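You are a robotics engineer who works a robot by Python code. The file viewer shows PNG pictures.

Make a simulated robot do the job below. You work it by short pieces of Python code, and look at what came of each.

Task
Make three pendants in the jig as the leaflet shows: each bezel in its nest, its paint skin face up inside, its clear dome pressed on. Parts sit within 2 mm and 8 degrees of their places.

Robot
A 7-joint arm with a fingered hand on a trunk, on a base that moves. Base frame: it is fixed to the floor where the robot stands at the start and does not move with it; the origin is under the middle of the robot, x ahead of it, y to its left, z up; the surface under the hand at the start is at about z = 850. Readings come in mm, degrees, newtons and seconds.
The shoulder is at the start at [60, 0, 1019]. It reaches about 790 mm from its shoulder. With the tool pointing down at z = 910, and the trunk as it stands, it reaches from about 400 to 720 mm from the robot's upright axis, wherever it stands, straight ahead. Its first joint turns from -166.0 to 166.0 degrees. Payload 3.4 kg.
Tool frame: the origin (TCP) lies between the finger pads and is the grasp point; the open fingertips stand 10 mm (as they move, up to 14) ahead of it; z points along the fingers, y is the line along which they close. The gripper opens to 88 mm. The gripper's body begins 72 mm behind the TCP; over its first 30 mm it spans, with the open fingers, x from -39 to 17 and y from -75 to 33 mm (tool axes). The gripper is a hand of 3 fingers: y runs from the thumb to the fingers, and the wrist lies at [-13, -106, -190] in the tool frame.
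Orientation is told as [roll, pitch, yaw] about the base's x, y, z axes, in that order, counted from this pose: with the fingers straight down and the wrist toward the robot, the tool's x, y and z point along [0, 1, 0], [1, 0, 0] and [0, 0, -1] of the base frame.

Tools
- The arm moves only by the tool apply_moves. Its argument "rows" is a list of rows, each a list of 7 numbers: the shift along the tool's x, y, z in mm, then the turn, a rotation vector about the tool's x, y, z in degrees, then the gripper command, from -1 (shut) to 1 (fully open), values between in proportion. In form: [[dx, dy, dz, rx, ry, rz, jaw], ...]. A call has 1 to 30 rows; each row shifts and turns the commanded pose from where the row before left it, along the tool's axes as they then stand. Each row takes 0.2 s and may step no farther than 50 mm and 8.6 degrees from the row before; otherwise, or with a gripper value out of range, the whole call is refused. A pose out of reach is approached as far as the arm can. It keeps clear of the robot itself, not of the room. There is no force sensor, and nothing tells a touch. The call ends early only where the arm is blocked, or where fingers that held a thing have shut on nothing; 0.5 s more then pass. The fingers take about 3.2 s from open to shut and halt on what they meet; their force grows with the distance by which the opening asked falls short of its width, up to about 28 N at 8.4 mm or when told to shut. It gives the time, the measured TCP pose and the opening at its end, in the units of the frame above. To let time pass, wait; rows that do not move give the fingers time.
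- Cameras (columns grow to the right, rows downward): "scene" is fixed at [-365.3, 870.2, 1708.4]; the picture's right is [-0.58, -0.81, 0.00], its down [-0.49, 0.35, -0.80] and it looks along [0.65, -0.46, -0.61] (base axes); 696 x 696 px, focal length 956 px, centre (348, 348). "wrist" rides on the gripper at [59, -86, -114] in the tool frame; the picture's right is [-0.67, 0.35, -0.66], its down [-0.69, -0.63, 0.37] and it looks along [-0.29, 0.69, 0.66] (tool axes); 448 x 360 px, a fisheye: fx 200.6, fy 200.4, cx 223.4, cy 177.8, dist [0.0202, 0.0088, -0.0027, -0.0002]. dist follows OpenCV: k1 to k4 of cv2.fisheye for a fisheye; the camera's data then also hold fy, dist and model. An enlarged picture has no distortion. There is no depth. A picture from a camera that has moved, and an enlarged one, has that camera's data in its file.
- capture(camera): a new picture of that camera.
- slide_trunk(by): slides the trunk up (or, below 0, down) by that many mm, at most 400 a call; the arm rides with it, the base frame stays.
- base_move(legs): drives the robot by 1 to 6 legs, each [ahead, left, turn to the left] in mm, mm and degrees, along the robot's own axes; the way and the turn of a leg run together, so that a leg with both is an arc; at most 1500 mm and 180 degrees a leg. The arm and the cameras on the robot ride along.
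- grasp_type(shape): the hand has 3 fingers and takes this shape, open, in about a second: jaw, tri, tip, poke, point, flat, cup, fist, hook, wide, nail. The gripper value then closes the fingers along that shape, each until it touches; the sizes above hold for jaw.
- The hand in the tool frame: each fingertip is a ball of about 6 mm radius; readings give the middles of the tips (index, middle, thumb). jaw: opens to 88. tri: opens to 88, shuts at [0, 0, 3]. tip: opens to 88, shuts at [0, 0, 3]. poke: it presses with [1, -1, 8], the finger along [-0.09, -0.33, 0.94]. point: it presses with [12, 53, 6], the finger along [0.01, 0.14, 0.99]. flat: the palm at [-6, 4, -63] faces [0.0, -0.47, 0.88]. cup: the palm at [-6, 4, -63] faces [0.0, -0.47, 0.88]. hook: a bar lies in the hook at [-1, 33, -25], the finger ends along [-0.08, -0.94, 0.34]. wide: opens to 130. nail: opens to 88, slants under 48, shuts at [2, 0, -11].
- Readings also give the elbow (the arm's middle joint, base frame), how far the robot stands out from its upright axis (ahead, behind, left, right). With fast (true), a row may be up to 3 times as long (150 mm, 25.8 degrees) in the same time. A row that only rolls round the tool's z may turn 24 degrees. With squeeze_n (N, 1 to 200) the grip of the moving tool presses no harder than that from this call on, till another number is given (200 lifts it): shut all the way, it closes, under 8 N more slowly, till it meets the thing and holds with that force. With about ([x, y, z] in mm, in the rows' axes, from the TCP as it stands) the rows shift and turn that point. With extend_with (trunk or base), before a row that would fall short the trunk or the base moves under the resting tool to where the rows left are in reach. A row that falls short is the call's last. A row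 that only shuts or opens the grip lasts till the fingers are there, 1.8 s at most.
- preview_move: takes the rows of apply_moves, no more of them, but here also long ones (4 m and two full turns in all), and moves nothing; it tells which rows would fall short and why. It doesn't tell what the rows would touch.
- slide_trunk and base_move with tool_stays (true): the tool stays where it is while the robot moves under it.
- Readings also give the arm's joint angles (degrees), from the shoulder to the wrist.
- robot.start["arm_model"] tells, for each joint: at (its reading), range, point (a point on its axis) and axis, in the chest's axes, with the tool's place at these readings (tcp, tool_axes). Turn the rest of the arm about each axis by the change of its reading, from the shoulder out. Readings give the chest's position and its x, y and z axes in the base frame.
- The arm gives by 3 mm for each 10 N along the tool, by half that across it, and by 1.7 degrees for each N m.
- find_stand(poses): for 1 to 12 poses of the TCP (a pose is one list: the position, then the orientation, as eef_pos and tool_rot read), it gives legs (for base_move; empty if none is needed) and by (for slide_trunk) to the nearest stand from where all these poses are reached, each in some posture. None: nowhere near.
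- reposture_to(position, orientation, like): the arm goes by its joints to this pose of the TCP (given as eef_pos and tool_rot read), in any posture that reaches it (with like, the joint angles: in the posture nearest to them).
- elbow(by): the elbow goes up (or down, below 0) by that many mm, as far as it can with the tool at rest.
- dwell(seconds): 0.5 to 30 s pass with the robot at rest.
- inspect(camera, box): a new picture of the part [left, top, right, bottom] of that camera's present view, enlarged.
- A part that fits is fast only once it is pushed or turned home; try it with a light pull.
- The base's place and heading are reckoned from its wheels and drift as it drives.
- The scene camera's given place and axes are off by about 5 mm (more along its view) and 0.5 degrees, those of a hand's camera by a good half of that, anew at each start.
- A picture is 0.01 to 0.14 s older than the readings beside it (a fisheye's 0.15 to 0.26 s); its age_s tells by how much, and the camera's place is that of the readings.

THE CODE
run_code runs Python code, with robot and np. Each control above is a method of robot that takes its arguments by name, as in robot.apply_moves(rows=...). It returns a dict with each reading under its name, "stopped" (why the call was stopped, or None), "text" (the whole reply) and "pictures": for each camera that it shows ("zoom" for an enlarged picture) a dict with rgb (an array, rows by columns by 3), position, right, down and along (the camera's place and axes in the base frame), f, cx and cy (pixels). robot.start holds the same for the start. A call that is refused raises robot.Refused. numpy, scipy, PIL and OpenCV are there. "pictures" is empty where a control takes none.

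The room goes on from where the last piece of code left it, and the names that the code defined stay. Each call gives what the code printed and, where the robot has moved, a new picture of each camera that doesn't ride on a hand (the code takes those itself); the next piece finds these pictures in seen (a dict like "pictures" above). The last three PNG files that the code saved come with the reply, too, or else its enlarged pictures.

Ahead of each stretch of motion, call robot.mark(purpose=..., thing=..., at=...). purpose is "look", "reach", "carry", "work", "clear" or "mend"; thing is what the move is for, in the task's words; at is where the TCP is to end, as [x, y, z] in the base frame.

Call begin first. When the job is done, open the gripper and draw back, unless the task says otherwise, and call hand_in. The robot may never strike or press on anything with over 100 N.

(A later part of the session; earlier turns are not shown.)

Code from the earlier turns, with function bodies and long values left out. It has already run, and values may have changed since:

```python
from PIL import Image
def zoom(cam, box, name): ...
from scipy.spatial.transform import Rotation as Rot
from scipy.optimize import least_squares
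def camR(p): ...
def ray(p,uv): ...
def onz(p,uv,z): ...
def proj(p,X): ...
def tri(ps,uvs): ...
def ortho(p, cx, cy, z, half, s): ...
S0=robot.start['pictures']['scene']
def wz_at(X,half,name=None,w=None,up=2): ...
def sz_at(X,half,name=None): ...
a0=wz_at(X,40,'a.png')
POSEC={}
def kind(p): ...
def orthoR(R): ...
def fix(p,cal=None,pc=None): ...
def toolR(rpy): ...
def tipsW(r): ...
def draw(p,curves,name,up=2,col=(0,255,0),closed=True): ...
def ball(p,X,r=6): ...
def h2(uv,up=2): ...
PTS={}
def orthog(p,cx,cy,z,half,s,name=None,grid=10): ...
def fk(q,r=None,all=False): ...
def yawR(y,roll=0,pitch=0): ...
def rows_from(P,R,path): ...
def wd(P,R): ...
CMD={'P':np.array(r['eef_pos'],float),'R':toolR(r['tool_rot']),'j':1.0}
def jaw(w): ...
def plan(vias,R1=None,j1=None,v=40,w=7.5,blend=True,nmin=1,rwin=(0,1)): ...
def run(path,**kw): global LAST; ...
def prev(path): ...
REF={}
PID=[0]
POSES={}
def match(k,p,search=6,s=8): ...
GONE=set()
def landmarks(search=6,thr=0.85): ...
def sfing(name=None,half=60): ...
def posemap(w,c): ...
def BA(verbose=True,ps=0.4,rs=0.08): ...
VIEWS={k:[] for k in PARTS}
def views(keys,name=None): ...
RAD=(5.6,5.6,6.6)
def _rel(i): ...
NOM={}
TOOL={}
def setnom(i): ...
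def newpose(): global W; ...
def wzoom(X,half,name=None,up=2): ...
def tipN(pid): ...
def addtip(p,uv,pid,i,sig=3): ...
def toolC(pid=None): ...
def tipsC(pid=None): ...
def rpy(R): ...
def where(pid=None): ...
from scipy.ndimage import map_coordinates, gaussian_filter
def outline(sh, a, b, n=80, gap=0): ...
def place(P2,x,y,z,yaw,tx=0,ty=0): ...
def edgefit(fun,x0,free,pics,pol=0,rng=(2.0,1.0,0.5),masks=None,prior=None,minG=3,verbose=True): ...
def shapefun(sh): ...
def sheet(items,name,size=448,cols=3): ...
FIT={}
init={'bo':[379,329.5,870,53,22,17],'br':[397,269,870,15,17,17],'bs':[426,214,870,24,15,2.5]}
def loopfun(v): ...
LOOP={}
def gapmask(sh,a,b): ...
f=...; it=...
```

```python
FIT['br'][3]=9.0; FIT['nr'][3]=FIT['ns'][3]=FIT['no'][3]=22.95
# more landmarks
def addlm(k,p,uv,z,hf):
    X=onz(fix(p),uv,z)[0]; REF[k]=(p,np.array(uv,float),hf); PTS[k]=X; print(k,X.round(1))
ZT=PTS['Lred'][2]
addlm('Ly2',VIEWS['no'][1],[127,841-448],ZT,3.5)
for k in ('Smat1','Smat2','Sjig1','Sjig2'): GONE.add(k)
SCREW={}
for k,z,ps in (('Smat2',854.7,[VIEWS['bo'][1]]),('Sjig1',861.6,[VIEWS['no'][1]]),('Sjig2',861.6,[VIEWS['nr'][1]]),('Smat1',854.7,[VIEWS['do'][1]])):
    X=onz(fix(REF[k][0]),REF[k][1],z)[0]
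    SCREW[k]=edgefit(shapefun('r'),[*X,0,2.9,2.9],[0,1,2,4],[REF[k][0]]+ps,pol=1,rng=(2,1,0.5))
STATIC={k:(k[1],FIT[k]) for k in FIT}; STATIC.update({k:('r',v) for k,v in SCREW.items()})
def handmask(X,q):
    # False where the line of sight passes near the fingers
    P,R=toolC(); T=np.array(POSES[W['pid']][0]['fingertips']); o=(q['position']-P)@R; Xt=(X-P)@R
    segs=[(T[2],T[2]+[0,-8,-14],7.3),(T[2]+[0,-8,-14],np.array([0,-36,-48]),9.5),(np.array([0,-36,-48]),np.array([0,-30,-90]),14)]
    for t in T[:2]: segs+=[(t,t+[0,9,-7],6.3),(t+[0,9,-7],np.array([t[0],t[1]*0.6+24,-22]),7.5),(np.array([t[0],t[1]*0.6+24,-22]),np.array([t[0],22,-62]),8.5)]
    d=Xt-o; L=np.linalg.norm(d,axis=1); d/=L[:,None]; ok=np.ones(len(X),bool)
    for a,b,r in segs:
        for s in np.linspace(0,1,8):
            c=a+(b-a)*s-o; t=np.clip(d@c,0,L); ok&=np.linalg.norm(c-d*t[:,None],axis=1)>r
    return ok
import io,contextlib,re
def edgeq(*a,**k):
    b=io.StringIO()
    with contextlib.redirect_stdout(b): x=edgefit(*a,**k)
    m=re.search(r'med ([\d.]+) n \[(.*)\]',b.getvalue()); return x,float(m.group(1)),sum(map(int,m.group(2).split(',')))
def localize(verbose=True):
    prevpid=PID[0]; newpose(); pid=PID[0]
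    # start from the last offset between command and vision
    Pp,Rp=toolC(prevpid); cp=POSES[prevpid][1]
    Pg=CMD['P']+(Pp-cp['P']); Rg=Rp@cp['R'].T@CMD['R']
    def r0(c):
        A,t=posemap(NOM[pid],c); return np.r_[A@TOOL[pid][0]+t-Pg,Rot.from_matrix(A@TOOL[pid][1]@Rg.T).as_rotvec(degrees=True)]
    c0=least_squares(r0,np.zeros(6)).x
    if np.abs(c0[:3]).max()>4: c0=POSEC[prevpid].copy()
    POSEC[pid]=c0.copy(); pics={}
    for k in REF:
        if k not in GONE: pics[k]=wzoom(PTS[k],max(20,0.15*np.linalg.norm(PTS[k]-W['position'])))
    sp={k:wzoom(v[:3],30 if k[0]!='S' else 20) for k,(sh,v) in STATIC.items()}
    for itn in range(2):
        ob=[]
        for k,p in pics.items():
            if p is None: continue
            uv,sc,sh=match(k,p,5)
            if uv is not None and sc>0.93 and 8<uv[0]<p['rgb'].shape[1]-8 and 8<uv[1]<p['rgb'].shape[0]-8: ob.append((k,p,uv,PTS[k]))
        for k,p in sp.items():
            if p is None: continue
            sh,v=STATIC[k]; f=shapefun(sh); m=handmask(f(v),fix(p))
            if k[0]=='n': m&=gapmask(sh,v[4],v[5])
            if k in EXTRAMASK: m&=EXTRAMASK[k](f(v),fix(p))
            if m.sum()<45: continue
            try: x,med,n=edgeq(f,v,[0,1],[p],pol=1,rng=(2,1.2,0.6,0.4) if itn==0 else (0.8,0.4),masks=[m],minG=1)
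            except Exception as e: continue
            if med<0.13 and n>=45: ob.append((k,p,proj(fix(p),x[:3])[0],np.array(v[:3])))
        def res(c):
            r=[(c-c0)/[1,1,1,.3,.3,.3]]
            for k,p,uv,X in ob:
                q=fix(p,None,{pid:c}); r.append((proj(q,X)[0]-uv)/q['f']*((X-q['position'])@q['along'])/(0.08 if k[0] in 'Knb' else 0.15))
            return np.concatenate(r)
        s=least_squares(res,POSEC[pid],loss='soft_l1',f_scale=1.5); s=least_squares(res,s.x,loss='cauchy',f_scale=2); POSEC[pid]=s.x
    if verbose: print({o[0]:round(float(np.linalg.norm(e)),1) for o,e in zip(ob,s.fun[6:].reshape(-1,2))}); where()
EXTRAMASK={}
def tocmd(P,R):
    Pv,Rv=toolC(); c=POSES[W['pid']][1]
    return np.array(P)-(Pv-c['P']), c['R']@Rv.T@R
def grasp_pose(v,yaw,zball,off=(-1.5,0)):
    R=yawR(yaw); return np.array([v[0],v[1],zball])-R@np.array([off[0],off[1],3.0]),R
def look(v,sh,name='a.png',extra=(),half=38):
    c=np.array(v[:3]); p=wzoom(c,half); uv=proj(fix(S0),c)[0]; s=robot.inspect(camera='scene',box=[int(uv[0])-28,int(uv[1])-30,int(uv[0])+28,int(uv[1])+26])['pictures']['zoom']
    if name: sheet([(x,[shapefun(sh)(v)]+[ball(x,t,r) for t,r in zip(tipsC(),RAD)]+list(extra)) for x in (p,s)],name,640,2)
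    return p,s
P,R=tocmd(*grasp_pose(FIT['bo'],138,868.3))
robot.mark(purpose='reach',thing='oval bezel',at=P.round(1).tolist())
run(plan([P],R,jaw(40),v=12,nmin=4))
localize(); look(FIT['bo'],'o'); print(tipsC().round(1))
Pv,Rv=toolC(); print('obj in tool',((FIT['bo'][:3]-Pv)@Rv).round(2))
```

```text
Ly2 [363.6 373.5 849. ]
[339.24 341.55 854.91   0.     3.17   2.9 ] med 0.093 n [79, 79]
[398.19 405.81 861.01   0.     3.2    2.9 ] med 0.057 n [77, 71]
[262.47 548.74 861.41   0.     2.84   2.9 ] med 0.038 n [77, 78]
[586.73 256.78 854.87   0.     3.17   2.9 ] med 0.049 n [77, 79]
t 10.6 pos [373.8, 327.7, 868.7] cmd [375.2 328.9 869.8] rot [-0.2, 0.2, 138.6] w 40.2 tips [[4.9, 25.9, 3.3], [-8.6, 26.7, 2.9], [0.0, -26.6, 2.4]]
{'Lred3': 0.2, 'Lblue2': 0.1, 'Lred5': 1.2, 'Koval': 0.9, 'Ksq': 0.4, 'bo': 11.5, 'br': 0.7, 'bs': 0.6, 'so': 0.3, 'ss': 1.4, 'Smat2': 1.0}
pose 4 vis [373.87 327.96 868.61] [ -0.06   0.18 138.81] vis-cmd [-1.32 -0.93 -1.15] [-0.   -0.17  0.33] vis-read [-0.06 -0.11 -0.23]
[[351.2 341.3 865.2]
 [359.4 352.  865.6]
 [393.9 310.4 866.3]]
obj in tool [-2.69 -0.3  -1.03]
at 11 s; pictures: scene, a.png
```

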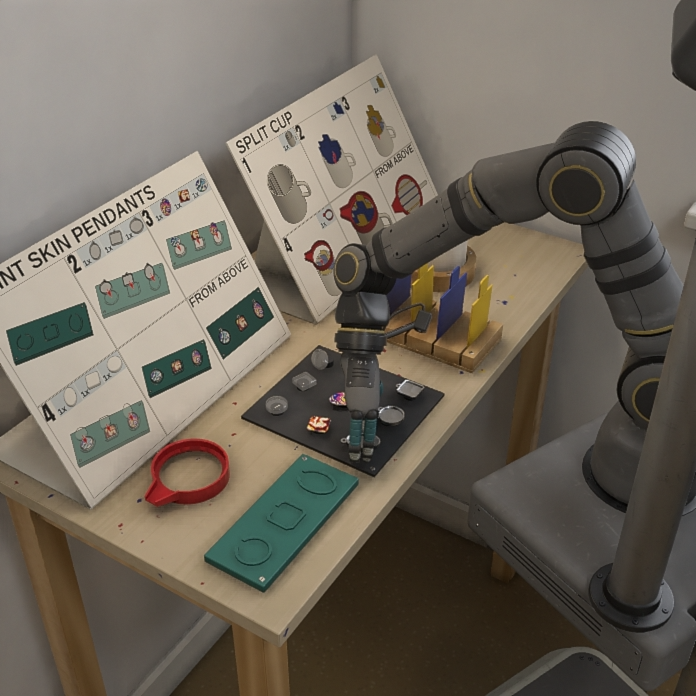

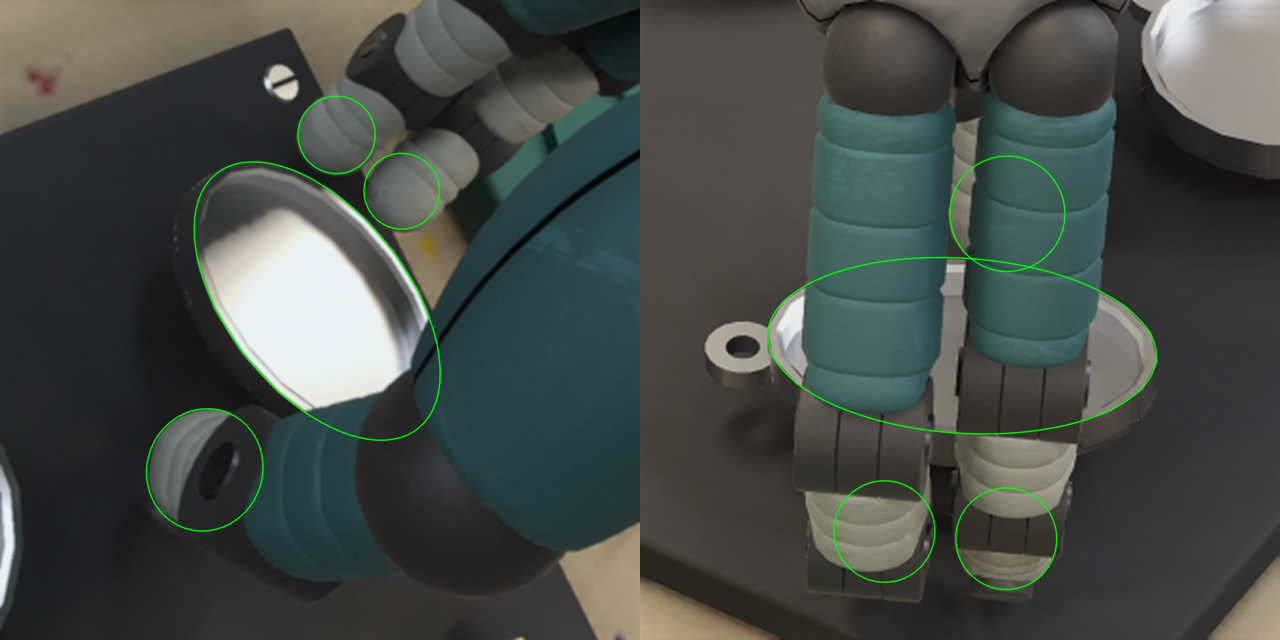

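```python
def settle(path,n=1): return path+[path[-1]]*n
P,R=tocmd(*grasp_pose(FIT['bo'],138,868.3))
path=plan([P],R,None,nmin=2)
run(path+[(P,R,-1.0)],squeeze_n=5)
del STATIC['bo']
localize()
def fitheld(sh,v,free=(0,1,2,3),pics=None,name='a.png',pol=1,rng=(2,1.2,0.6,0.4),tiltprior=None):
    p,s=look(v,sh,None); f=shapefun(sh)
    return p,s
p,s=look(FIT['bo'],'o'); print(tipsC().round(1))
```

```text
t 12.9 pos [376.2, 328.6, 872.7] cmd [376.2 329.6 872.5] rot [-0.2, -0.1, 137.7] w 21.8 tips [[5.7, 15.4, 3.8], [-9.2, 17.5, 3.2], [0.5, -20.7, 3.2]]
{'Lred3': 0.2, 'Lblue2': 0.1, 'Lred5': 1.1, 'Koval': 0.3, 'Ksq': 0.9, 'br': 0.4, 'bs': 0.2, 'so': 0.3, 'ss': 3.2}
pose 5 vis [375.84 328.3  871.04] [  0.01  -0.08 137.94] vis-cmd [-0.33 -1.31 -1.41] [ 0.04 -0.11  0.27] vis-read [-0.27 -0.18 -1.58]
[[360.6 334.4 867.3]
 [369.  346.9 867.9]
 [390.9 314.1 867.8]]
at 13 s; pictures: scene, a.png
```

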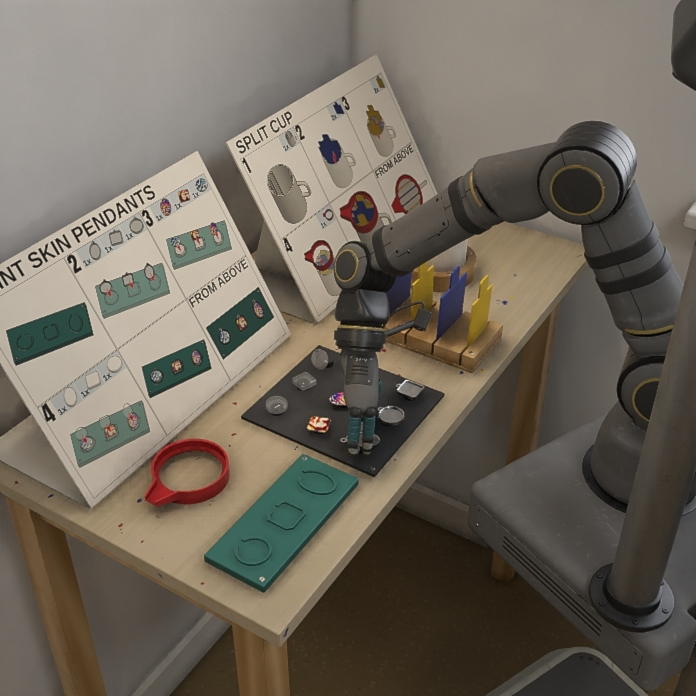

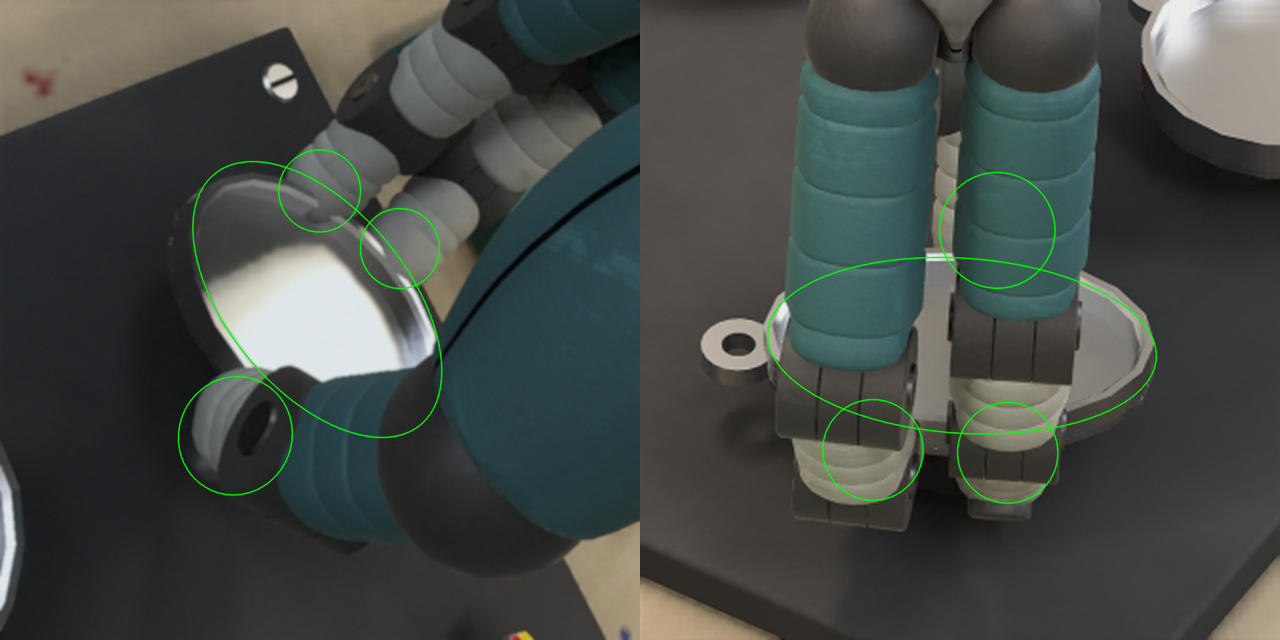

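```python
N=FIT['no']
P,R=tocmd(*grasp_pose(N,112.95,868.3+9,off=(-1.8,-0.5)))
robot.mark(purpose='carry',thing='oval bezel',at=(P-[0,0,7]).round(1).tolist())
run(settle(plan([CMD['P']+[0,0,24],P+[0,0,15],P],R,None,v=22,rwin=(0.15,0.9)),2))
localize()
v=np.array(FIT['bo']); v[:4]=[N[0],N[1],869.6+9,22.95]
p,s=look(v,'o',extra=[shapefun('o')(N)]); print(tipsC().round(1))
```

```text
t 15.2 pos [352.1, 416.9, 881.1] cmd [352.  417.3 881.7] rot [0.1, 0.1, 112.8] w 23.3 tips [[5.7, 15.4, 3.8], [-9.1, 16.5, 3.3], [1.5, -20.0, 2.1]]
{'Lred3': 0.1, 'Lblue1': 15.8, 'Lblue2': 0.5, 'Lred5': 0.3, 'Ly2': 0.5, 'ss': 1.7, 'Sjig1': 2.7, 'Sjig2': 1.0}
pose 6 vis [351.68 418.35 882.05] [  0.15   0.21 113.02] vis-cmd [-0.29  1.08  0.34] [-0.2  -0.05  0.34] vis-read [-0.27  0.83  0.05]
[[340.4 430.3 878.2]
 [353.6 437.1 878.7]
 [358.1 399.3 880. ]]
at 15 s; pictures: scene, a.png
```

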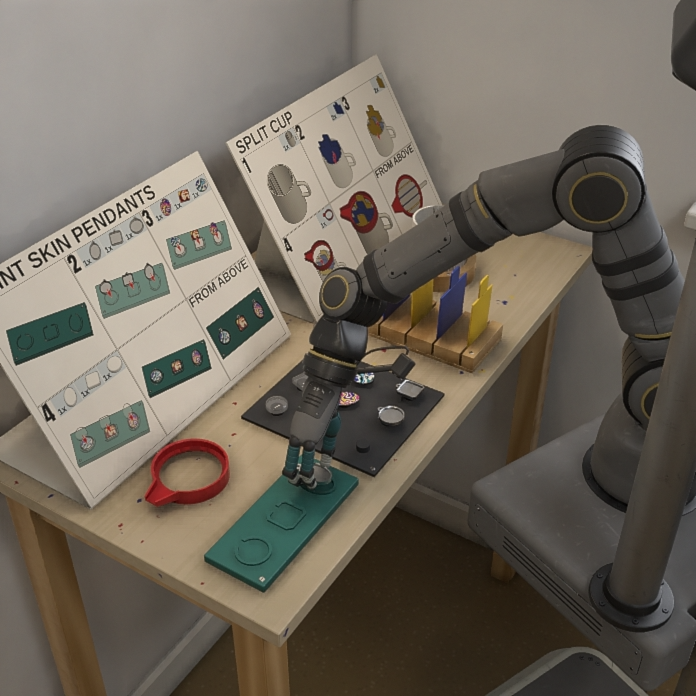

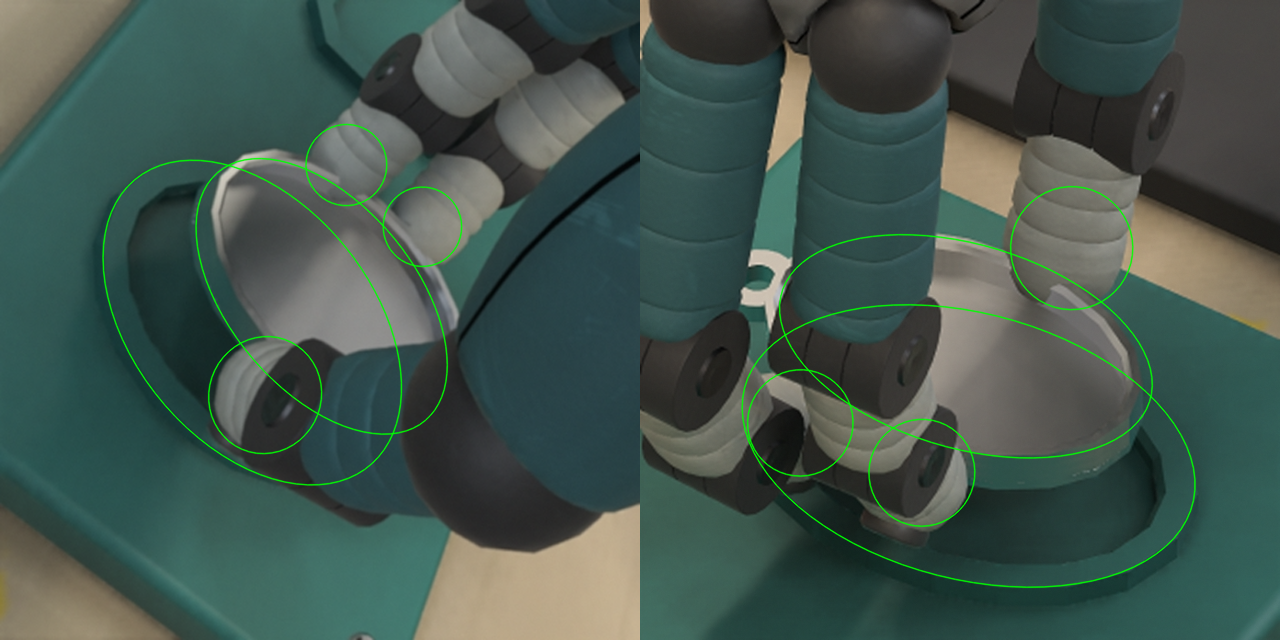

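```python
def multifit(sh,v,pics,free=(0,1,2,3,6,7),n=40,sp=(1.5,1.5,1,3,0,0,4,4),pol=0,extra=None,seed=0,masks=None,prior=None):
    f=shapefun(sh); v=np.r_[v,0,0][:8].astype(float); rs=np.random.RandomState(seed); out=[]
    masks=masks or [handmask]*len(pics)
    ims=[gaussian_filter(np.sqrt(p['rgb'].astype(float))*16,(1,1,0)) for p in pics]; qs=[fix(p) for p in pics]
    def score(x):
        tot=[]
        for q,im,mk in zip(qs,ims,masks):
            X=f(x); m=mk(X,q); uv=proj(q,X); tg=np.roll(uv,-1,0)-np.roll(uv,1,0); tg/=np.linalg.norm(tg,axis=1,keepdims=True); nr=np.c_[tg[:,1],-tg[:,0]]; nr*=np.sign(np.sum(nr*(uv-uv.mean(0))))
            g=[np.stack([map_coordinates(im[...,c],(uv+s*nr).T[::-1],order=1,mode='nearest') for c in range(3)],-1) for s in (-2,2)]
            d=g[0]-g[1]; e=np.linalg.norm(d,axis=1)*np.where(d[:,0]>0,1,0.2)
            tot.append(np.sqrt(np.minimum(e[m],120)))
        return np.concatenate(tot).mean()
    for i in range(n):
        x=v.copy(); 
        if i: x[list(free)]+=(rs.randn(8)*sp)[list(free)]
        try: x,med,k=edgeq(f,x,free,pics,pol=pol,rng=(1.5,0.8,0.4),masks=masks,minG=1.5,prior=prior)
        except Exception as e: continue
        out.append((score(x),med,k,x))
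    out.sort(key=lambda t:-t[0])
    for o in out[:3]: print(round(o[0],2),o[1],o[2],o[3].round(2))
    return out[0][3]
def loopof(v): 
    return place(outline('r',1.8,1.8,24)+[v[4]+2.9,0],0,0,-3.2,0)@(Rot.from_rotvec([*np.r_[v,0,0][6:8],0],degrees=True)*Rot.from_euler('z',v[3],degrees=True)).as_matrix().T+v[:3]
v[:2]+=[1.5,1.5]
x=multifit('o',v,[p,s])
sheet([(q,[shapefun('o')(x),loopof(x)]) for q in (p,s)],'a.png',640,2)
```

```text
6.75 0.103 69 [353.68 418.07 880.24  21.31  21.96  14.51   1.19  -1.29]
6.36 0.069 68 [353.42 418.41 879.96  23.88  21.96  14.51   0.76  -0.14]
6.13 0.056 67 [353.45 417.55 879.7   21.75  21.96  14.51  -2.36   0.67]
at 15 s; pictures: a.png
```

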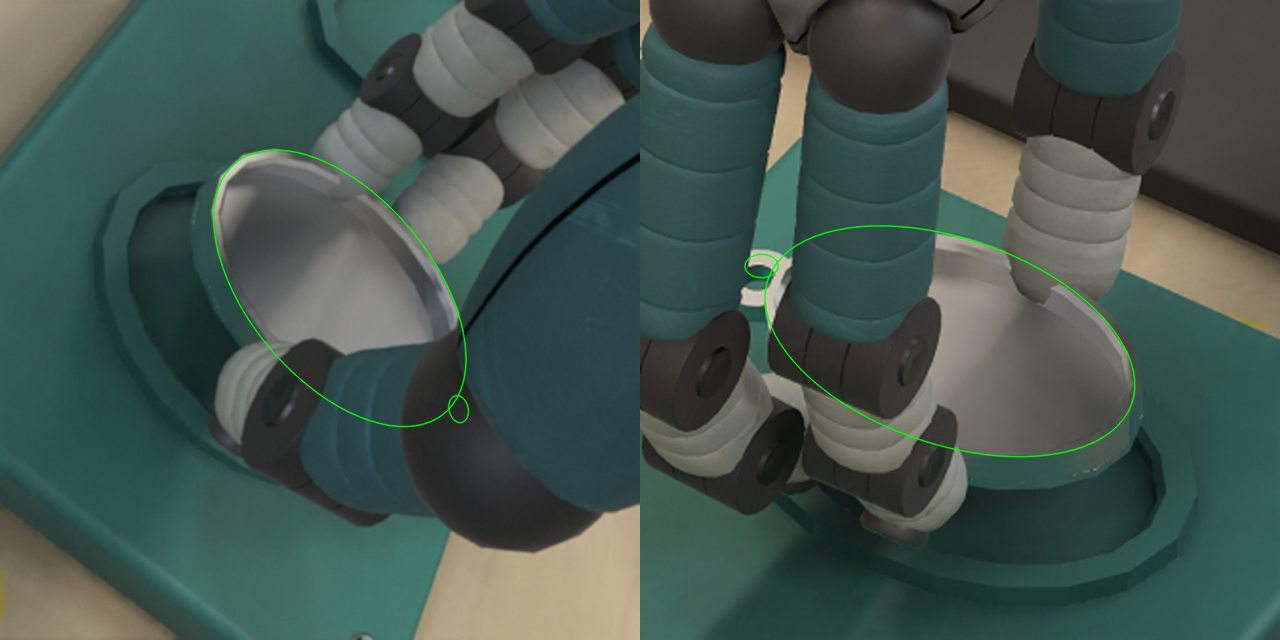

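```python
def fromsheet(p,uv,size=640): return (np.array(uv,float)%size+0.5)*max(p['rgb'].shape[:2])/size-0.5
def loopprior(p,uv,w=3):
    q=fix(p)
    def pr(y):
        c=loopof(y).mean(0); e=(proj(q,c)[0]-uv)/q['f']*((c-q['position'])@q['along']); return np.tile(e*0.5,w*6)
    return pr
x=multifit('o',x,[p,s],sp=(.7,.7,.5,2,0,0,3,3),n=30,prior=loopprior(s,fromsheet(s,[757,277])))
sheet([(q,[shapefun('o')(x),loopof(x)]) for q in (p,s)],'a.png',640,2)
sheet([(q,[]) for q in (p,s)],'b.png',900,2)
```

```text
6.78 0.026 69 [353.24 418.09 880.42  24.6   21.96  14.51  -1.06  -1.21]
6.78 0.027 69 [353.24 418.09 880.42  24.61  21.96  14.51  -1.09  -1.21]
6.78 0.028 69 [353.26 418.08 880.41  24.6   21.96  14.51  -1.07  -1.21]
at 15 s; pictures: a.png, b.png
```

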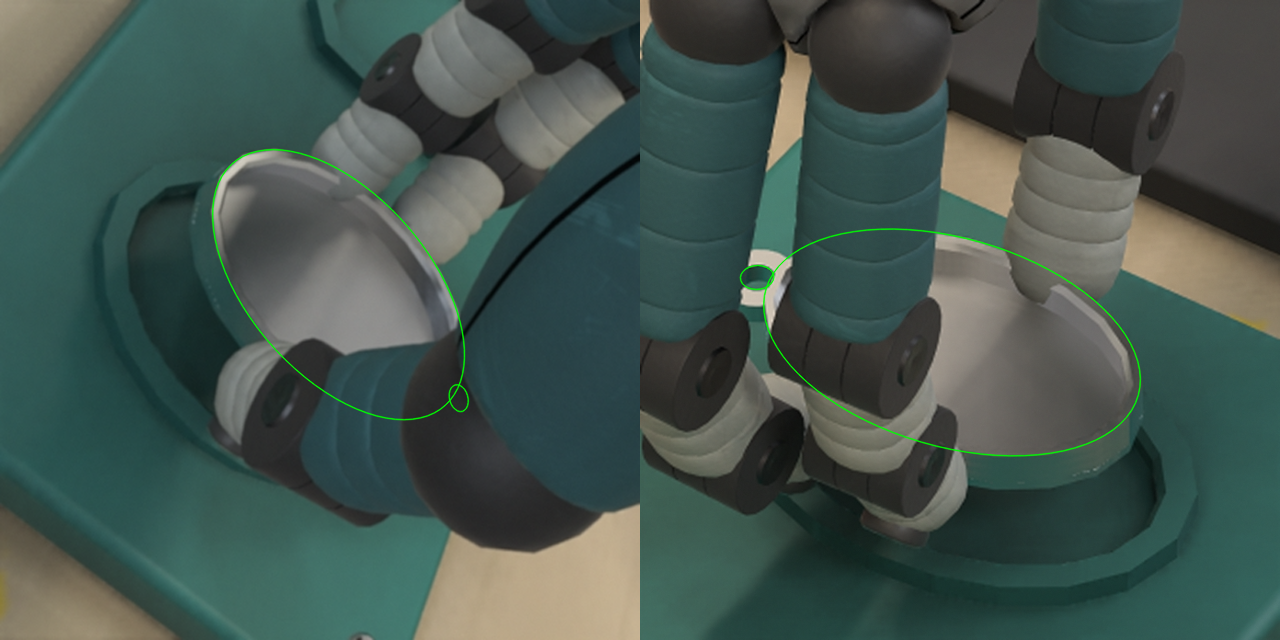

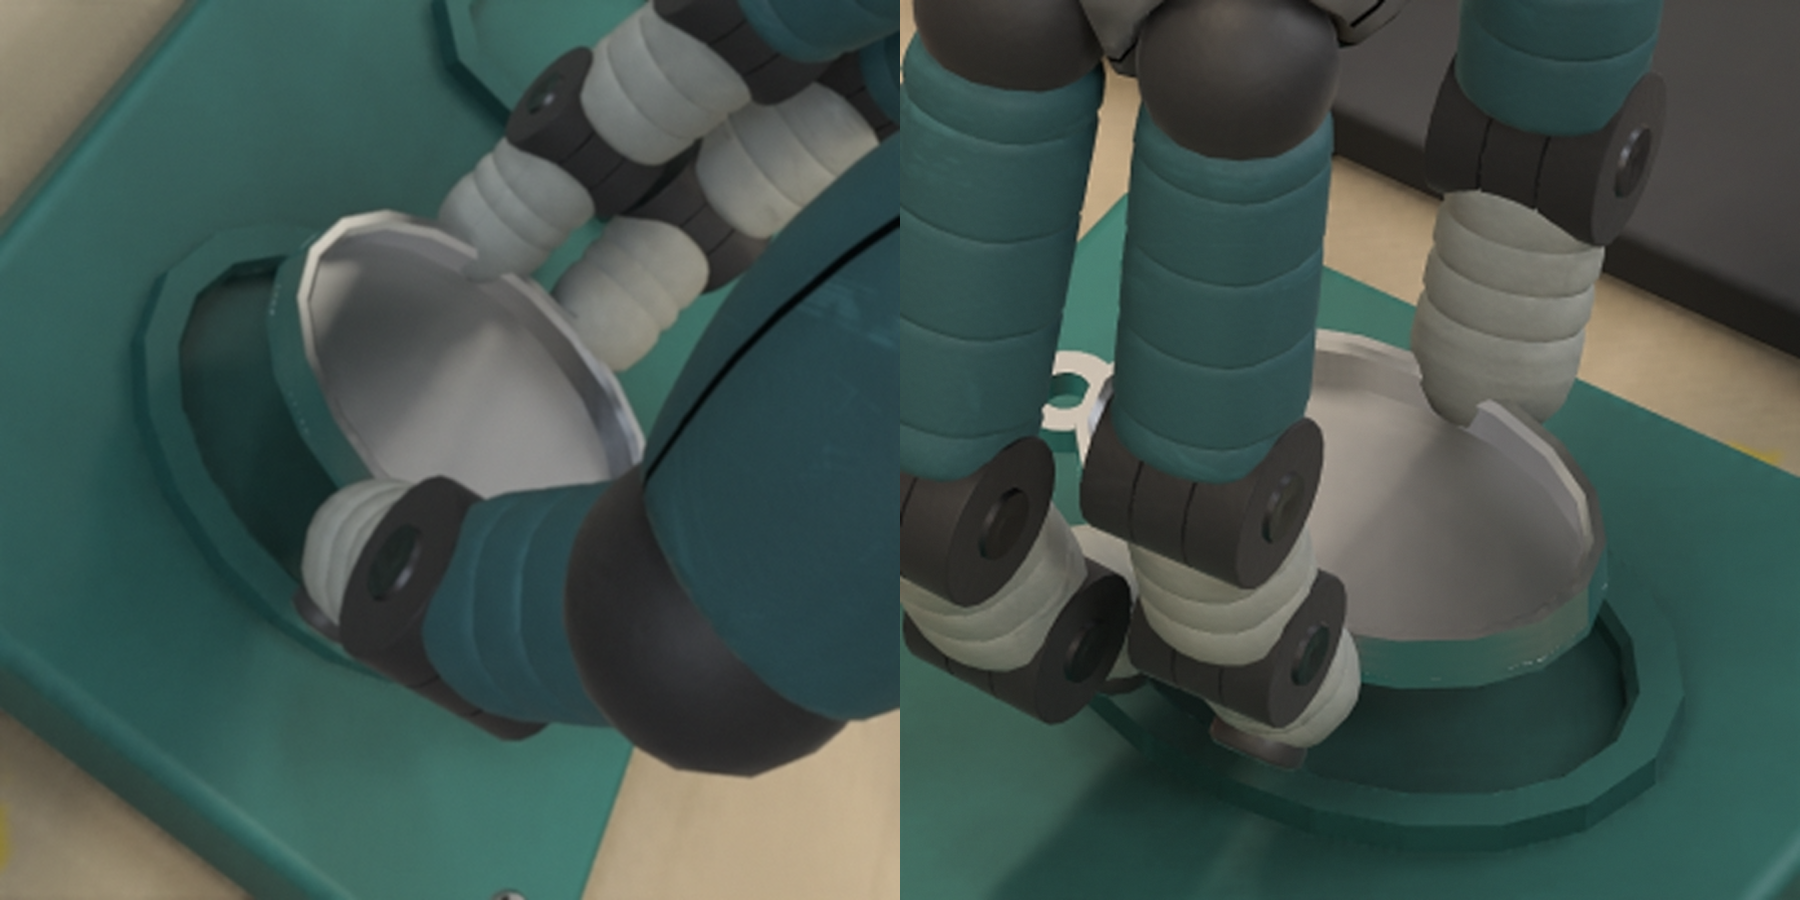

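```python
def objR(v): v=np.r_[v,0,0]; return (Rot.from_rotvec([v[6],v[7],0],degrees=True)*Rot.from_euler('z',v[3],degrees=True)).as_matrix()
def carry_to(x,target,yaw,level=1.0):
    Pv,Rv=toolC(); D=objR([0,0,0,yaw,0,0,x[6]*(1-level),x[7]*(1-level)])@objR(x).T
    return tocmd(np.array(target)+D@(Pv-x[:3]),D@Rv)
def intool(x):
    Pv,Rv=toolC(); return Rv.T@(x[:3]-Pv),Rv.T@objR(x),x[4:6].copy()
def fromtool(h):
    Pv,Rv=toolC(); R=Rv@h[1]; n=R[:,2]; ax=np.cross([0,0,1],n); a=np.degrees(np.arctan2(np.linalg.norm(ax),n[2])); rv=ax/max(np.linalg.norm(ax),1e-9)*a
    Rz=Rot.from_rotvec(rv,degrees=True).as_matrix().T@R
    return np.r_[Pv+Rv@h[0],np.degrees(np.arctan2(Rz[1,0],Rz[0,0])),h[2],rv[:2]]
H=intool(x); print(H[0])
P,R=carry_to(x,[N[0]+0.1,N[1]-0.25,x[2]-7.4],22.95,level=0.5)
run(settle(plan([P],R,None,v=4,nmin=4),2))
localize(); x=fromtool(H); print(x.round(2))
p,s=look(x,'o',None); x=multifit('o',x,[p,s],n=6,sp=(.3,.3,.3,.5,0,0,1,1)); print(tipsC().round(1),intool(x)[0].round(2))
sheet([(q,[shapefun('o')(x),loopof(x),shapefun('o')(N)]) for q in (p,s)],'a.png',640,2)
```

```text
[-1.33595673 -0.84409018  1.62391477]
t 16.5 pos [351.7, 415.1, 873.8] cmd [352.3 415.2 874.3] rot [0.4, -0.5, 111.5] w 22.6 tips [[5.7, 15.4, 3.8], [-9.1, 16.5, 3.3], [-0.4, -20.8, 2.6]]
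{'Lred2': 0.5, 'Lred3': 0.3, 'Lblue1': 15.5, 'Lblue2': 0.5, 'Lred5': 0.2, 'Ly2': 1.2, 'ss': 1.8, 'Smat2': 0.1, 'Sjig1': 1.3, 'Sjig2': 0.9}
pose 7 vis [351.01 415.69 874.08] [  0.67  -0.42 111.61] vis-cmd [-1.34  0.53 -0.24] [-0.37  0.09  0.59] vis-read [-0.52  0.62 -0.37]
[352.54 415.4  872.44  23.2   21.96  14.51  -0.7   -0.47]
7.28 0.089 71 [353.16 415.09 872.32  20.34  21.96  14.51   2.2   -0.52]
7.28 0.105 71 [353.16 415.1  872.33  20.38  21.96  14.51   2.18  -0.5 ]
7.26 0.091 72 [353.15 415.15 872.29  20.72  21.96  14.51   2.01  -0.41]
[[340.  427.9 870.5]
 [353.3 434.4 870.8]
 [359.  396.5 871.3]] [-1.8  -1.36  1.73]
at 17 s; pictures: scene, a.png
```

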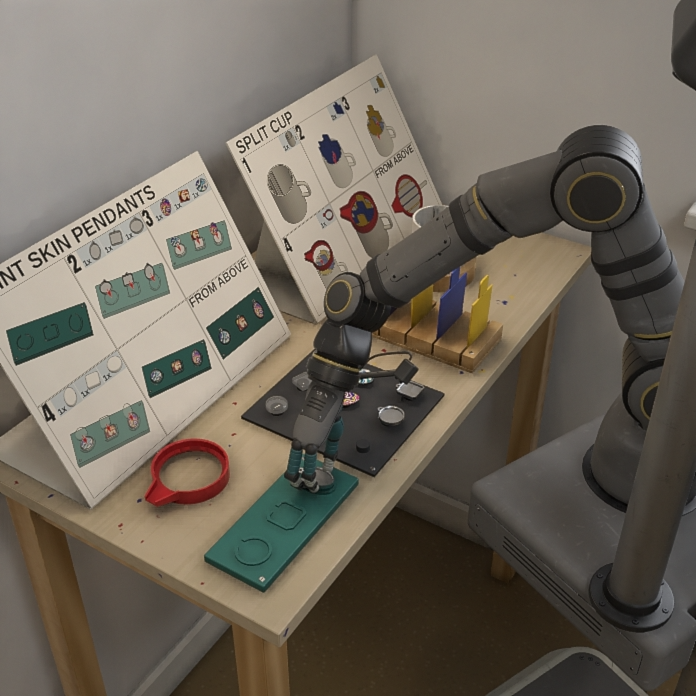

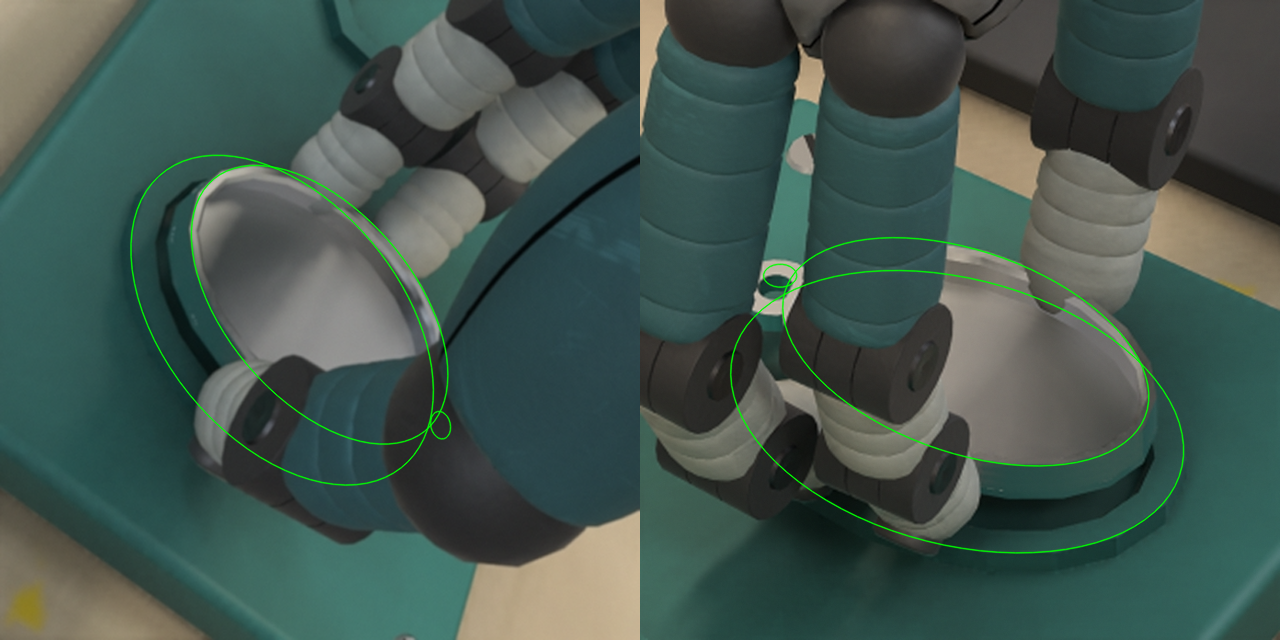

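```python
GONE.add('Lblue1')
x=multifit('o',fromtool(H),[p,s],n=4,sp=(.3,.3,.3,.5,0,0,1,1),prior=loopprior(s,fromsheet(s,[775,287])))
H=intool(x)
d=np.r_[N[:2]-x[:2],0]; print(d)
run(settle(plan([CMD['P']+d],None,None,nmin=1),2))
localize(); x=fromtool(H); print(x.round(2))
p,s=look(x,'o',None); x2=edgefit(shapefun('o'),x,[0,1,3],[p,s],rng=(0.6,0.4),masks=[handmask]*2,minG=1.5)
sheet([(q,[shapefun('o')(x2),loopof(x2),shapefun('o')(N)]) for q in (p,s)],'a.png',640,2)
```

```text
6.76 0.028 70 [352.96 415.36 872.07  22.22  21.96  14.51   1.74   0.6 ]
6.76 0.03 70 [352.96 415.36 872.07  22.22  21.96  14.51   1.73   0.6 ]
6.76 0.027 70 [352.96 415.36 872.07  22.23  21.96  14.51   1.71   0.59]
[0.52588581 0.83830101 0.        ]
t 17.2 pos [351.7, 415.3, 873.7] cmd [352.9 416.  874.3] rot [0.5, -0.7, 111.0] w 22.6 tips [[5.7, 15.4, 3.8], [-9.1, 16.5, 3.3], [-0.5, -20.3, 3.6]]
{'Lred3': 0.4, 'Lblue2': 0.7, 'Lred5': 0.4, 'Ly2': 1.6, 'ss': 1.5, 'Smat2': 0.0, 'Sjig1': 2.2, 'Sjig2': 1.1}
pose 8 vis [351.04 415.8  874.26] [  0.73  -0.61 111.18] vis-cmd [-1.83 -0.19 -0.07] [-0.22  0.22  0.15] vis-read [-0.6   0.02 -0.32]
[352.99 415.46 872.24  21.78  21.96  14.51   1.9    0.72]
[352.99 415.49 872.24  21.35  21.96  14.51   1.9    0.72] med 0.11 n [37, 33]
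at 17 s; pictures: scene, a.png
```

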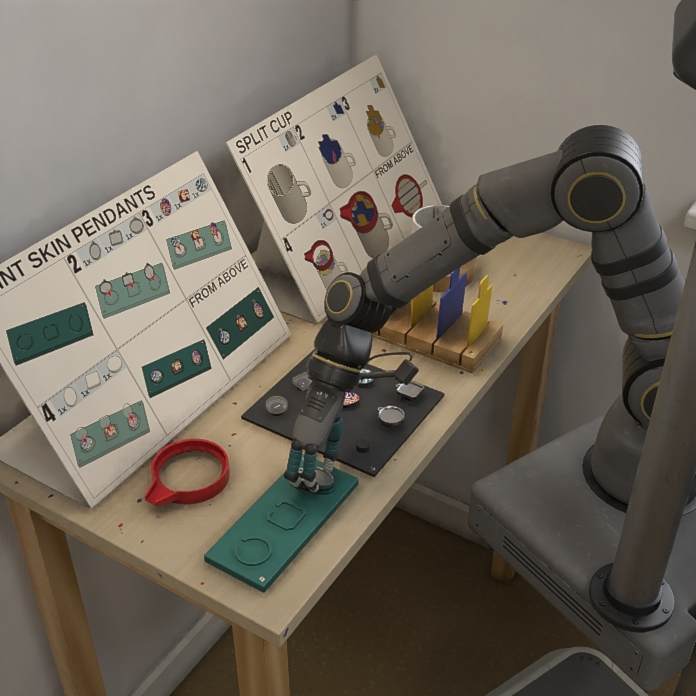

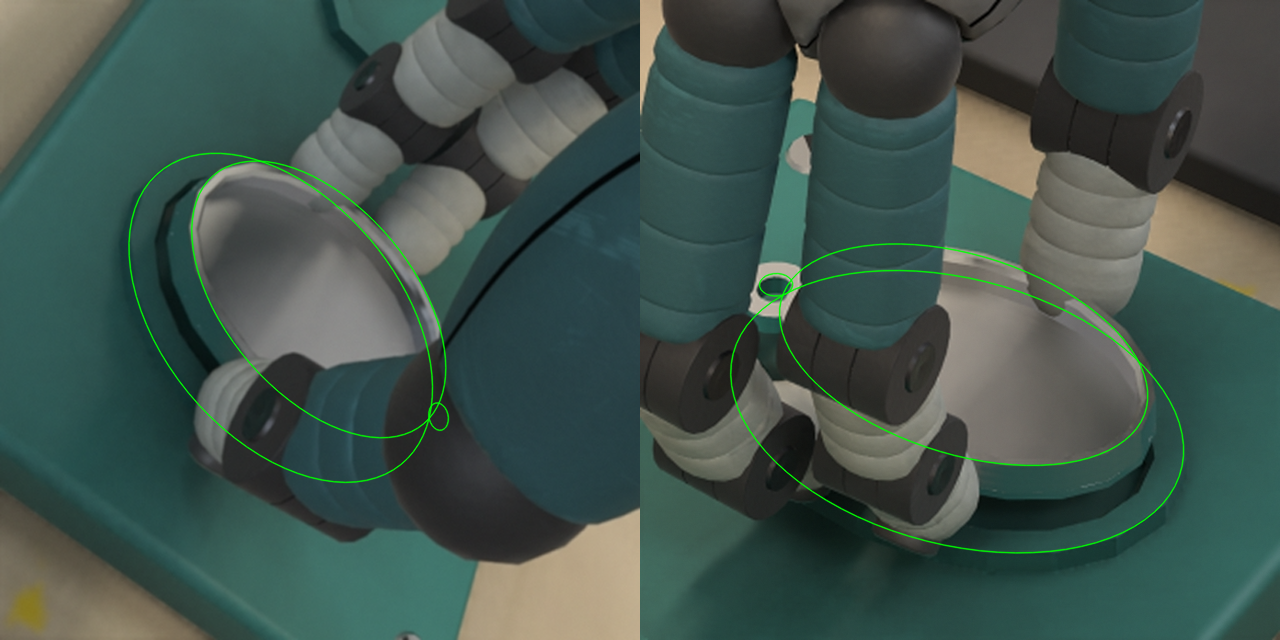

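```python
P=CMD['P']+[0.3,0.4,0]; R=CMD['R']
robot.mark(purpose='clear',thing='oval bezel',at=(P+[0,0,28]).round(1).tolist())
run([(P,R,-1.0),(P,R,jaw(40)),(P+[0,0,6],R,jaw(40)),(P+[0,0,20],R,jaw(42)),(P+[0,0,28],R,jaw(44)),(P+[0,0,28],R,jaw(44))])
localize()
v=np.r_[N[:2],866.3,22.95,FIT['bo'][4:6]]
p,s=look(v,'o',None); x=multifit('o',v,[p,s],n=6,sp=(.3,.3,.3,.5,0,0,1,1))
sheet([(q,[shapefun('o')(x),loopof(x)]) for q in (p,s)],'a.png',640,2)
```

```text
t 19.5 pos [352.8, 414.2, 901.8] cmd [353.2 416.4 902.3] rot [0.4, -0.6, 111.0] w 42.6 tips [[5.5, 27.4, 3.7], [-8.1, 28.2, 2.9], [0.2, -27.8, 3.3]]
{'Lred2': 0.1, 'Lred3': 0.5, 'Lblue2': 0.6, 'Lred5': 0.8, 'Lred6': 0.8, 'Ksq': 0.7, 'no': 1.2, 'ns': 0.2, 'Sjig1': 2.1}
pose 9 vis [351.81 415.13 898.9 ] [  0.47  -0.53 111.13] vis-cmd [-1.36 -1.27 -3.43] [-0.2  -0.05  0.1 ] vis-read [-0.77  0.21 -2.95]
9.37 0.047 113 [353.92 416.46 866.6   22.51  21.96  14.51   0.14   0.04]
9.37 0.046 113 [353.92 416.46 866.6   22.5   21.96  14.51   0.14   0.05]
9.37 0.045 113 [353.92 416.46 866.61  22.5   21.96  14.51   0.16   0.03]
at 20 s; pictures: scene, a.png
```

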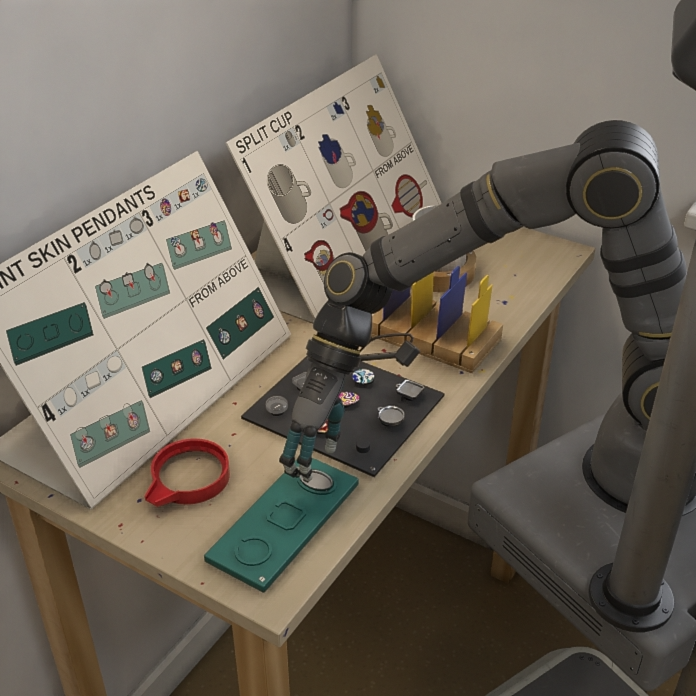

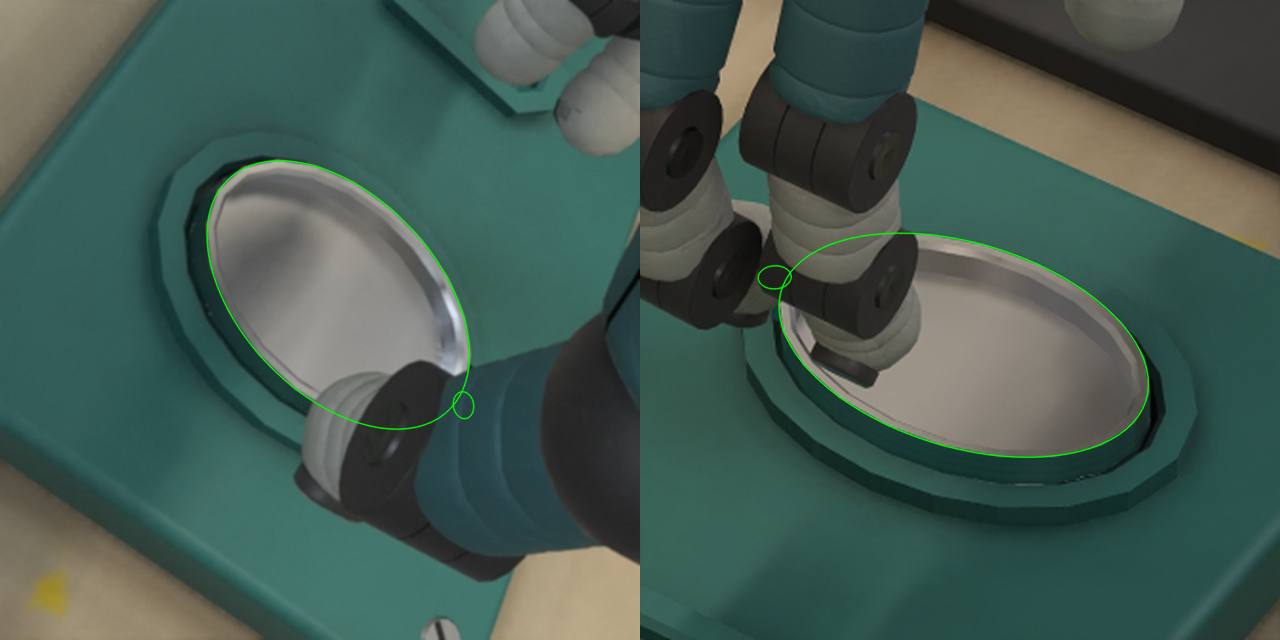

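```python
PLACED={'bo':x.copy()}; STATIC['bo']=('o',x.copy())
def nestmask(X,q):
    c=X.mean(0); d=(q['position']-c)[:2]; d/=np.linalg.norm(d); r=(X-c)[:,:2]; return (r/np.linalg.norm(r,axis=1,keepdims=True))@d>-0.6
EXTRAMASK['no']=nestmask
OFF=np.array([-0.9,-0.4,-0.9]); OFFR=Rot.from_rotvec([-0.1,-0.05,0.25],degrees=True).as_matrix()
def tocmd0(P,R): return np.array(P)-OFF, OFFR.T@R
def gerr(Pw,Rw):
    Pv,Rv=toolC(); print('err in tool',((Pw-Pv)@Rv).round(2),Rot.from_matrix(Rv.T@Rw).as_rotvec(degrees=True).round(2))
G=grasp_pose(FIT['bs'],113,869.0,off=(-1.5,-0.3))
P,R=tocmd0(*G)
robot.mark(purpose='reach',thing='square bezel',at=P.round(1).tolist())
path=settle(plan([P+[0,0,36],P],R,jaw(41),v=40),3); prev(path[::2]); run(path)
localize(); look(FIT['bs'],'s'); print(tipsC().round(1)); gerr(*G)
```

```text
every row is in reach
fingertips at the last pose, as now bent (base frame): [[408.0, 237.0, 869.0], [421.0, 244.0, 870.0], [434.0, 189.0, 869.0]]
t 22.2 pos [422.6, 214.9, 871.5] cmd [423.8 215.2 872.9] rot [0.0, -0.4, 112.8] w 40.8 tips [[5.5, 27.4, 3.7], [-9.5, 27.4, 2.9], [0.0, -27.4, 3.1]]
{'Lred': 1.0, 'Lred5': 0.6, 'Lblue4': 0.5, 'Lblue6': 0.3, 'bs': 1.4, 'nr': 0.2, 'Smat2': 0.9, 'Sjig2': 3.8, 'Smat1': 0.4, 'bo': 1.5}
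pose 10 vis [424.42 213.61 871.64] [  0.06  -0.37 112.89] vis-cmd [ 0.6  -1.61 -1.26] [0.22 0.15 0.14] vis-read [ 1.03 -0.78 -0.08]
[[408.7 236.7 868.1]
 [422.5 242.6 868.9]
 [435.1 188.4 868.4]]
err in tool [ 0.91  1.71 -0.35] [ 0.37 -0.06 -0.11]
at 22 s; pictures: scene, a.png
```

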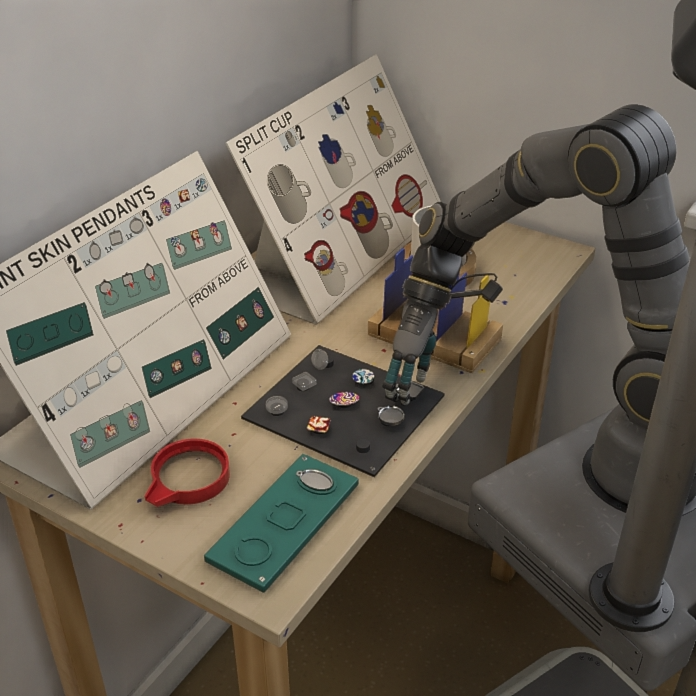

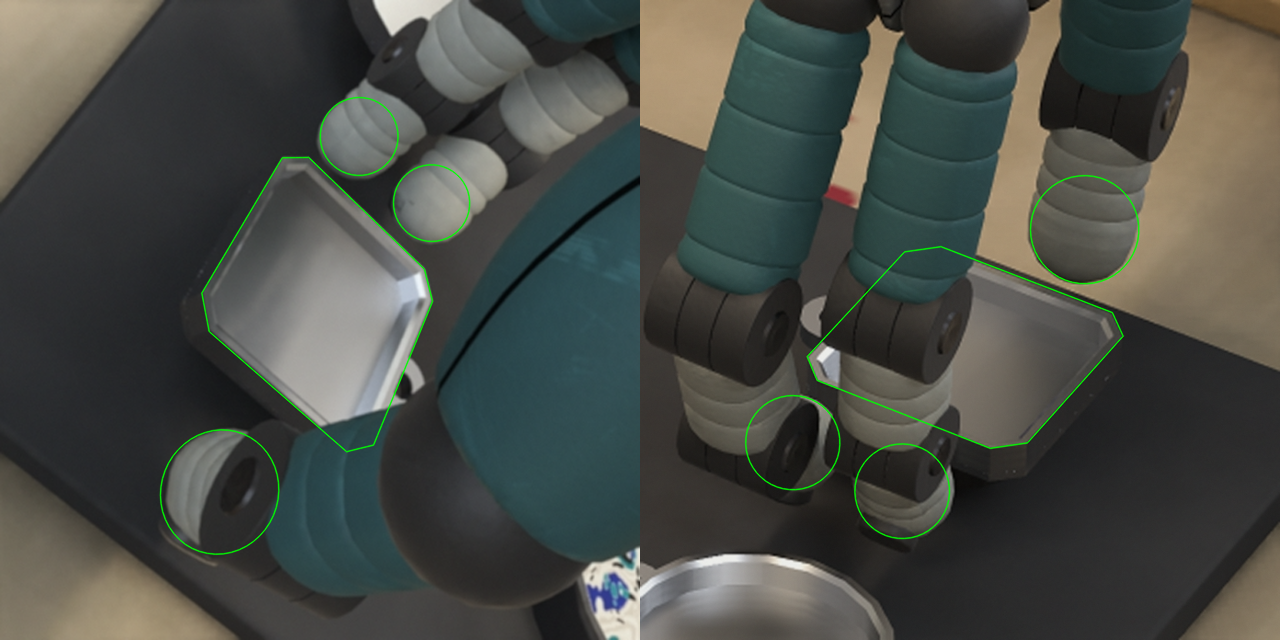

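```python
P,R=tocmd(*G)
r=run([(P,R,jaw(37)),(P,R,-1.0)],squeeze_n=3.5)
del STATIC['bs']
localize(); p,s=look(FIT['bs'],'s',None); x=multifit('s',FIT['bs'],[p,s],n=12); print(tipsC().round(1)); H=intool(x); print(H[0])
sheet([(q,[shapefun('s')(x),loopof(x)]) for q in (p,s)],'a.png',640,2)
```

```text
t 23.7 pos [422.2, 214.4, 872.7] cmd [422.3 216.4 873.3] rot [-0.3, 0.0, 112.7] w 26.7 tips [[5.3, 16.6, 2.6], [-10.0, 18.8, 3.0], [0.7, -20.9, 1.9]]
{'Lred': 1.4, 'Lred5': 0.7, 'Lblue4': 0.7, 'Lblue6': 0.4, 'Smat2': 0.6, 'Sjig2': 1.9, 'Smat1': 0.8, 'bo': 1.9}
pose 11 vis [422.46 215.48 872.11] [ -0.24  -0.01 112.93] vis-cmd [ 0.15 -0.96 -1.15] [ 0.32 -0.06  0.07] vis-read [-0.1   0.14 -1.21]
7.88 0.034 69 [424.9  214.57 869.36  23.23  15.11   3.25   0.92   0.35]
7.87 0.038 69 [424.9  214.56 869.37  23.22  15.11   3.25   0.91   0.35]
7.86 0.037 69 [424.9  214.56 869.38  23.22  15.11   3.25   0.88   0.35]
[[411.1 228.7 869.5]
 [424.4 236.7 869.2]
 [430.  196.  870.2]]
[-1.88127606 -1.78906316  2.75586726]
at 24 s; pictures: scene, a.png
```

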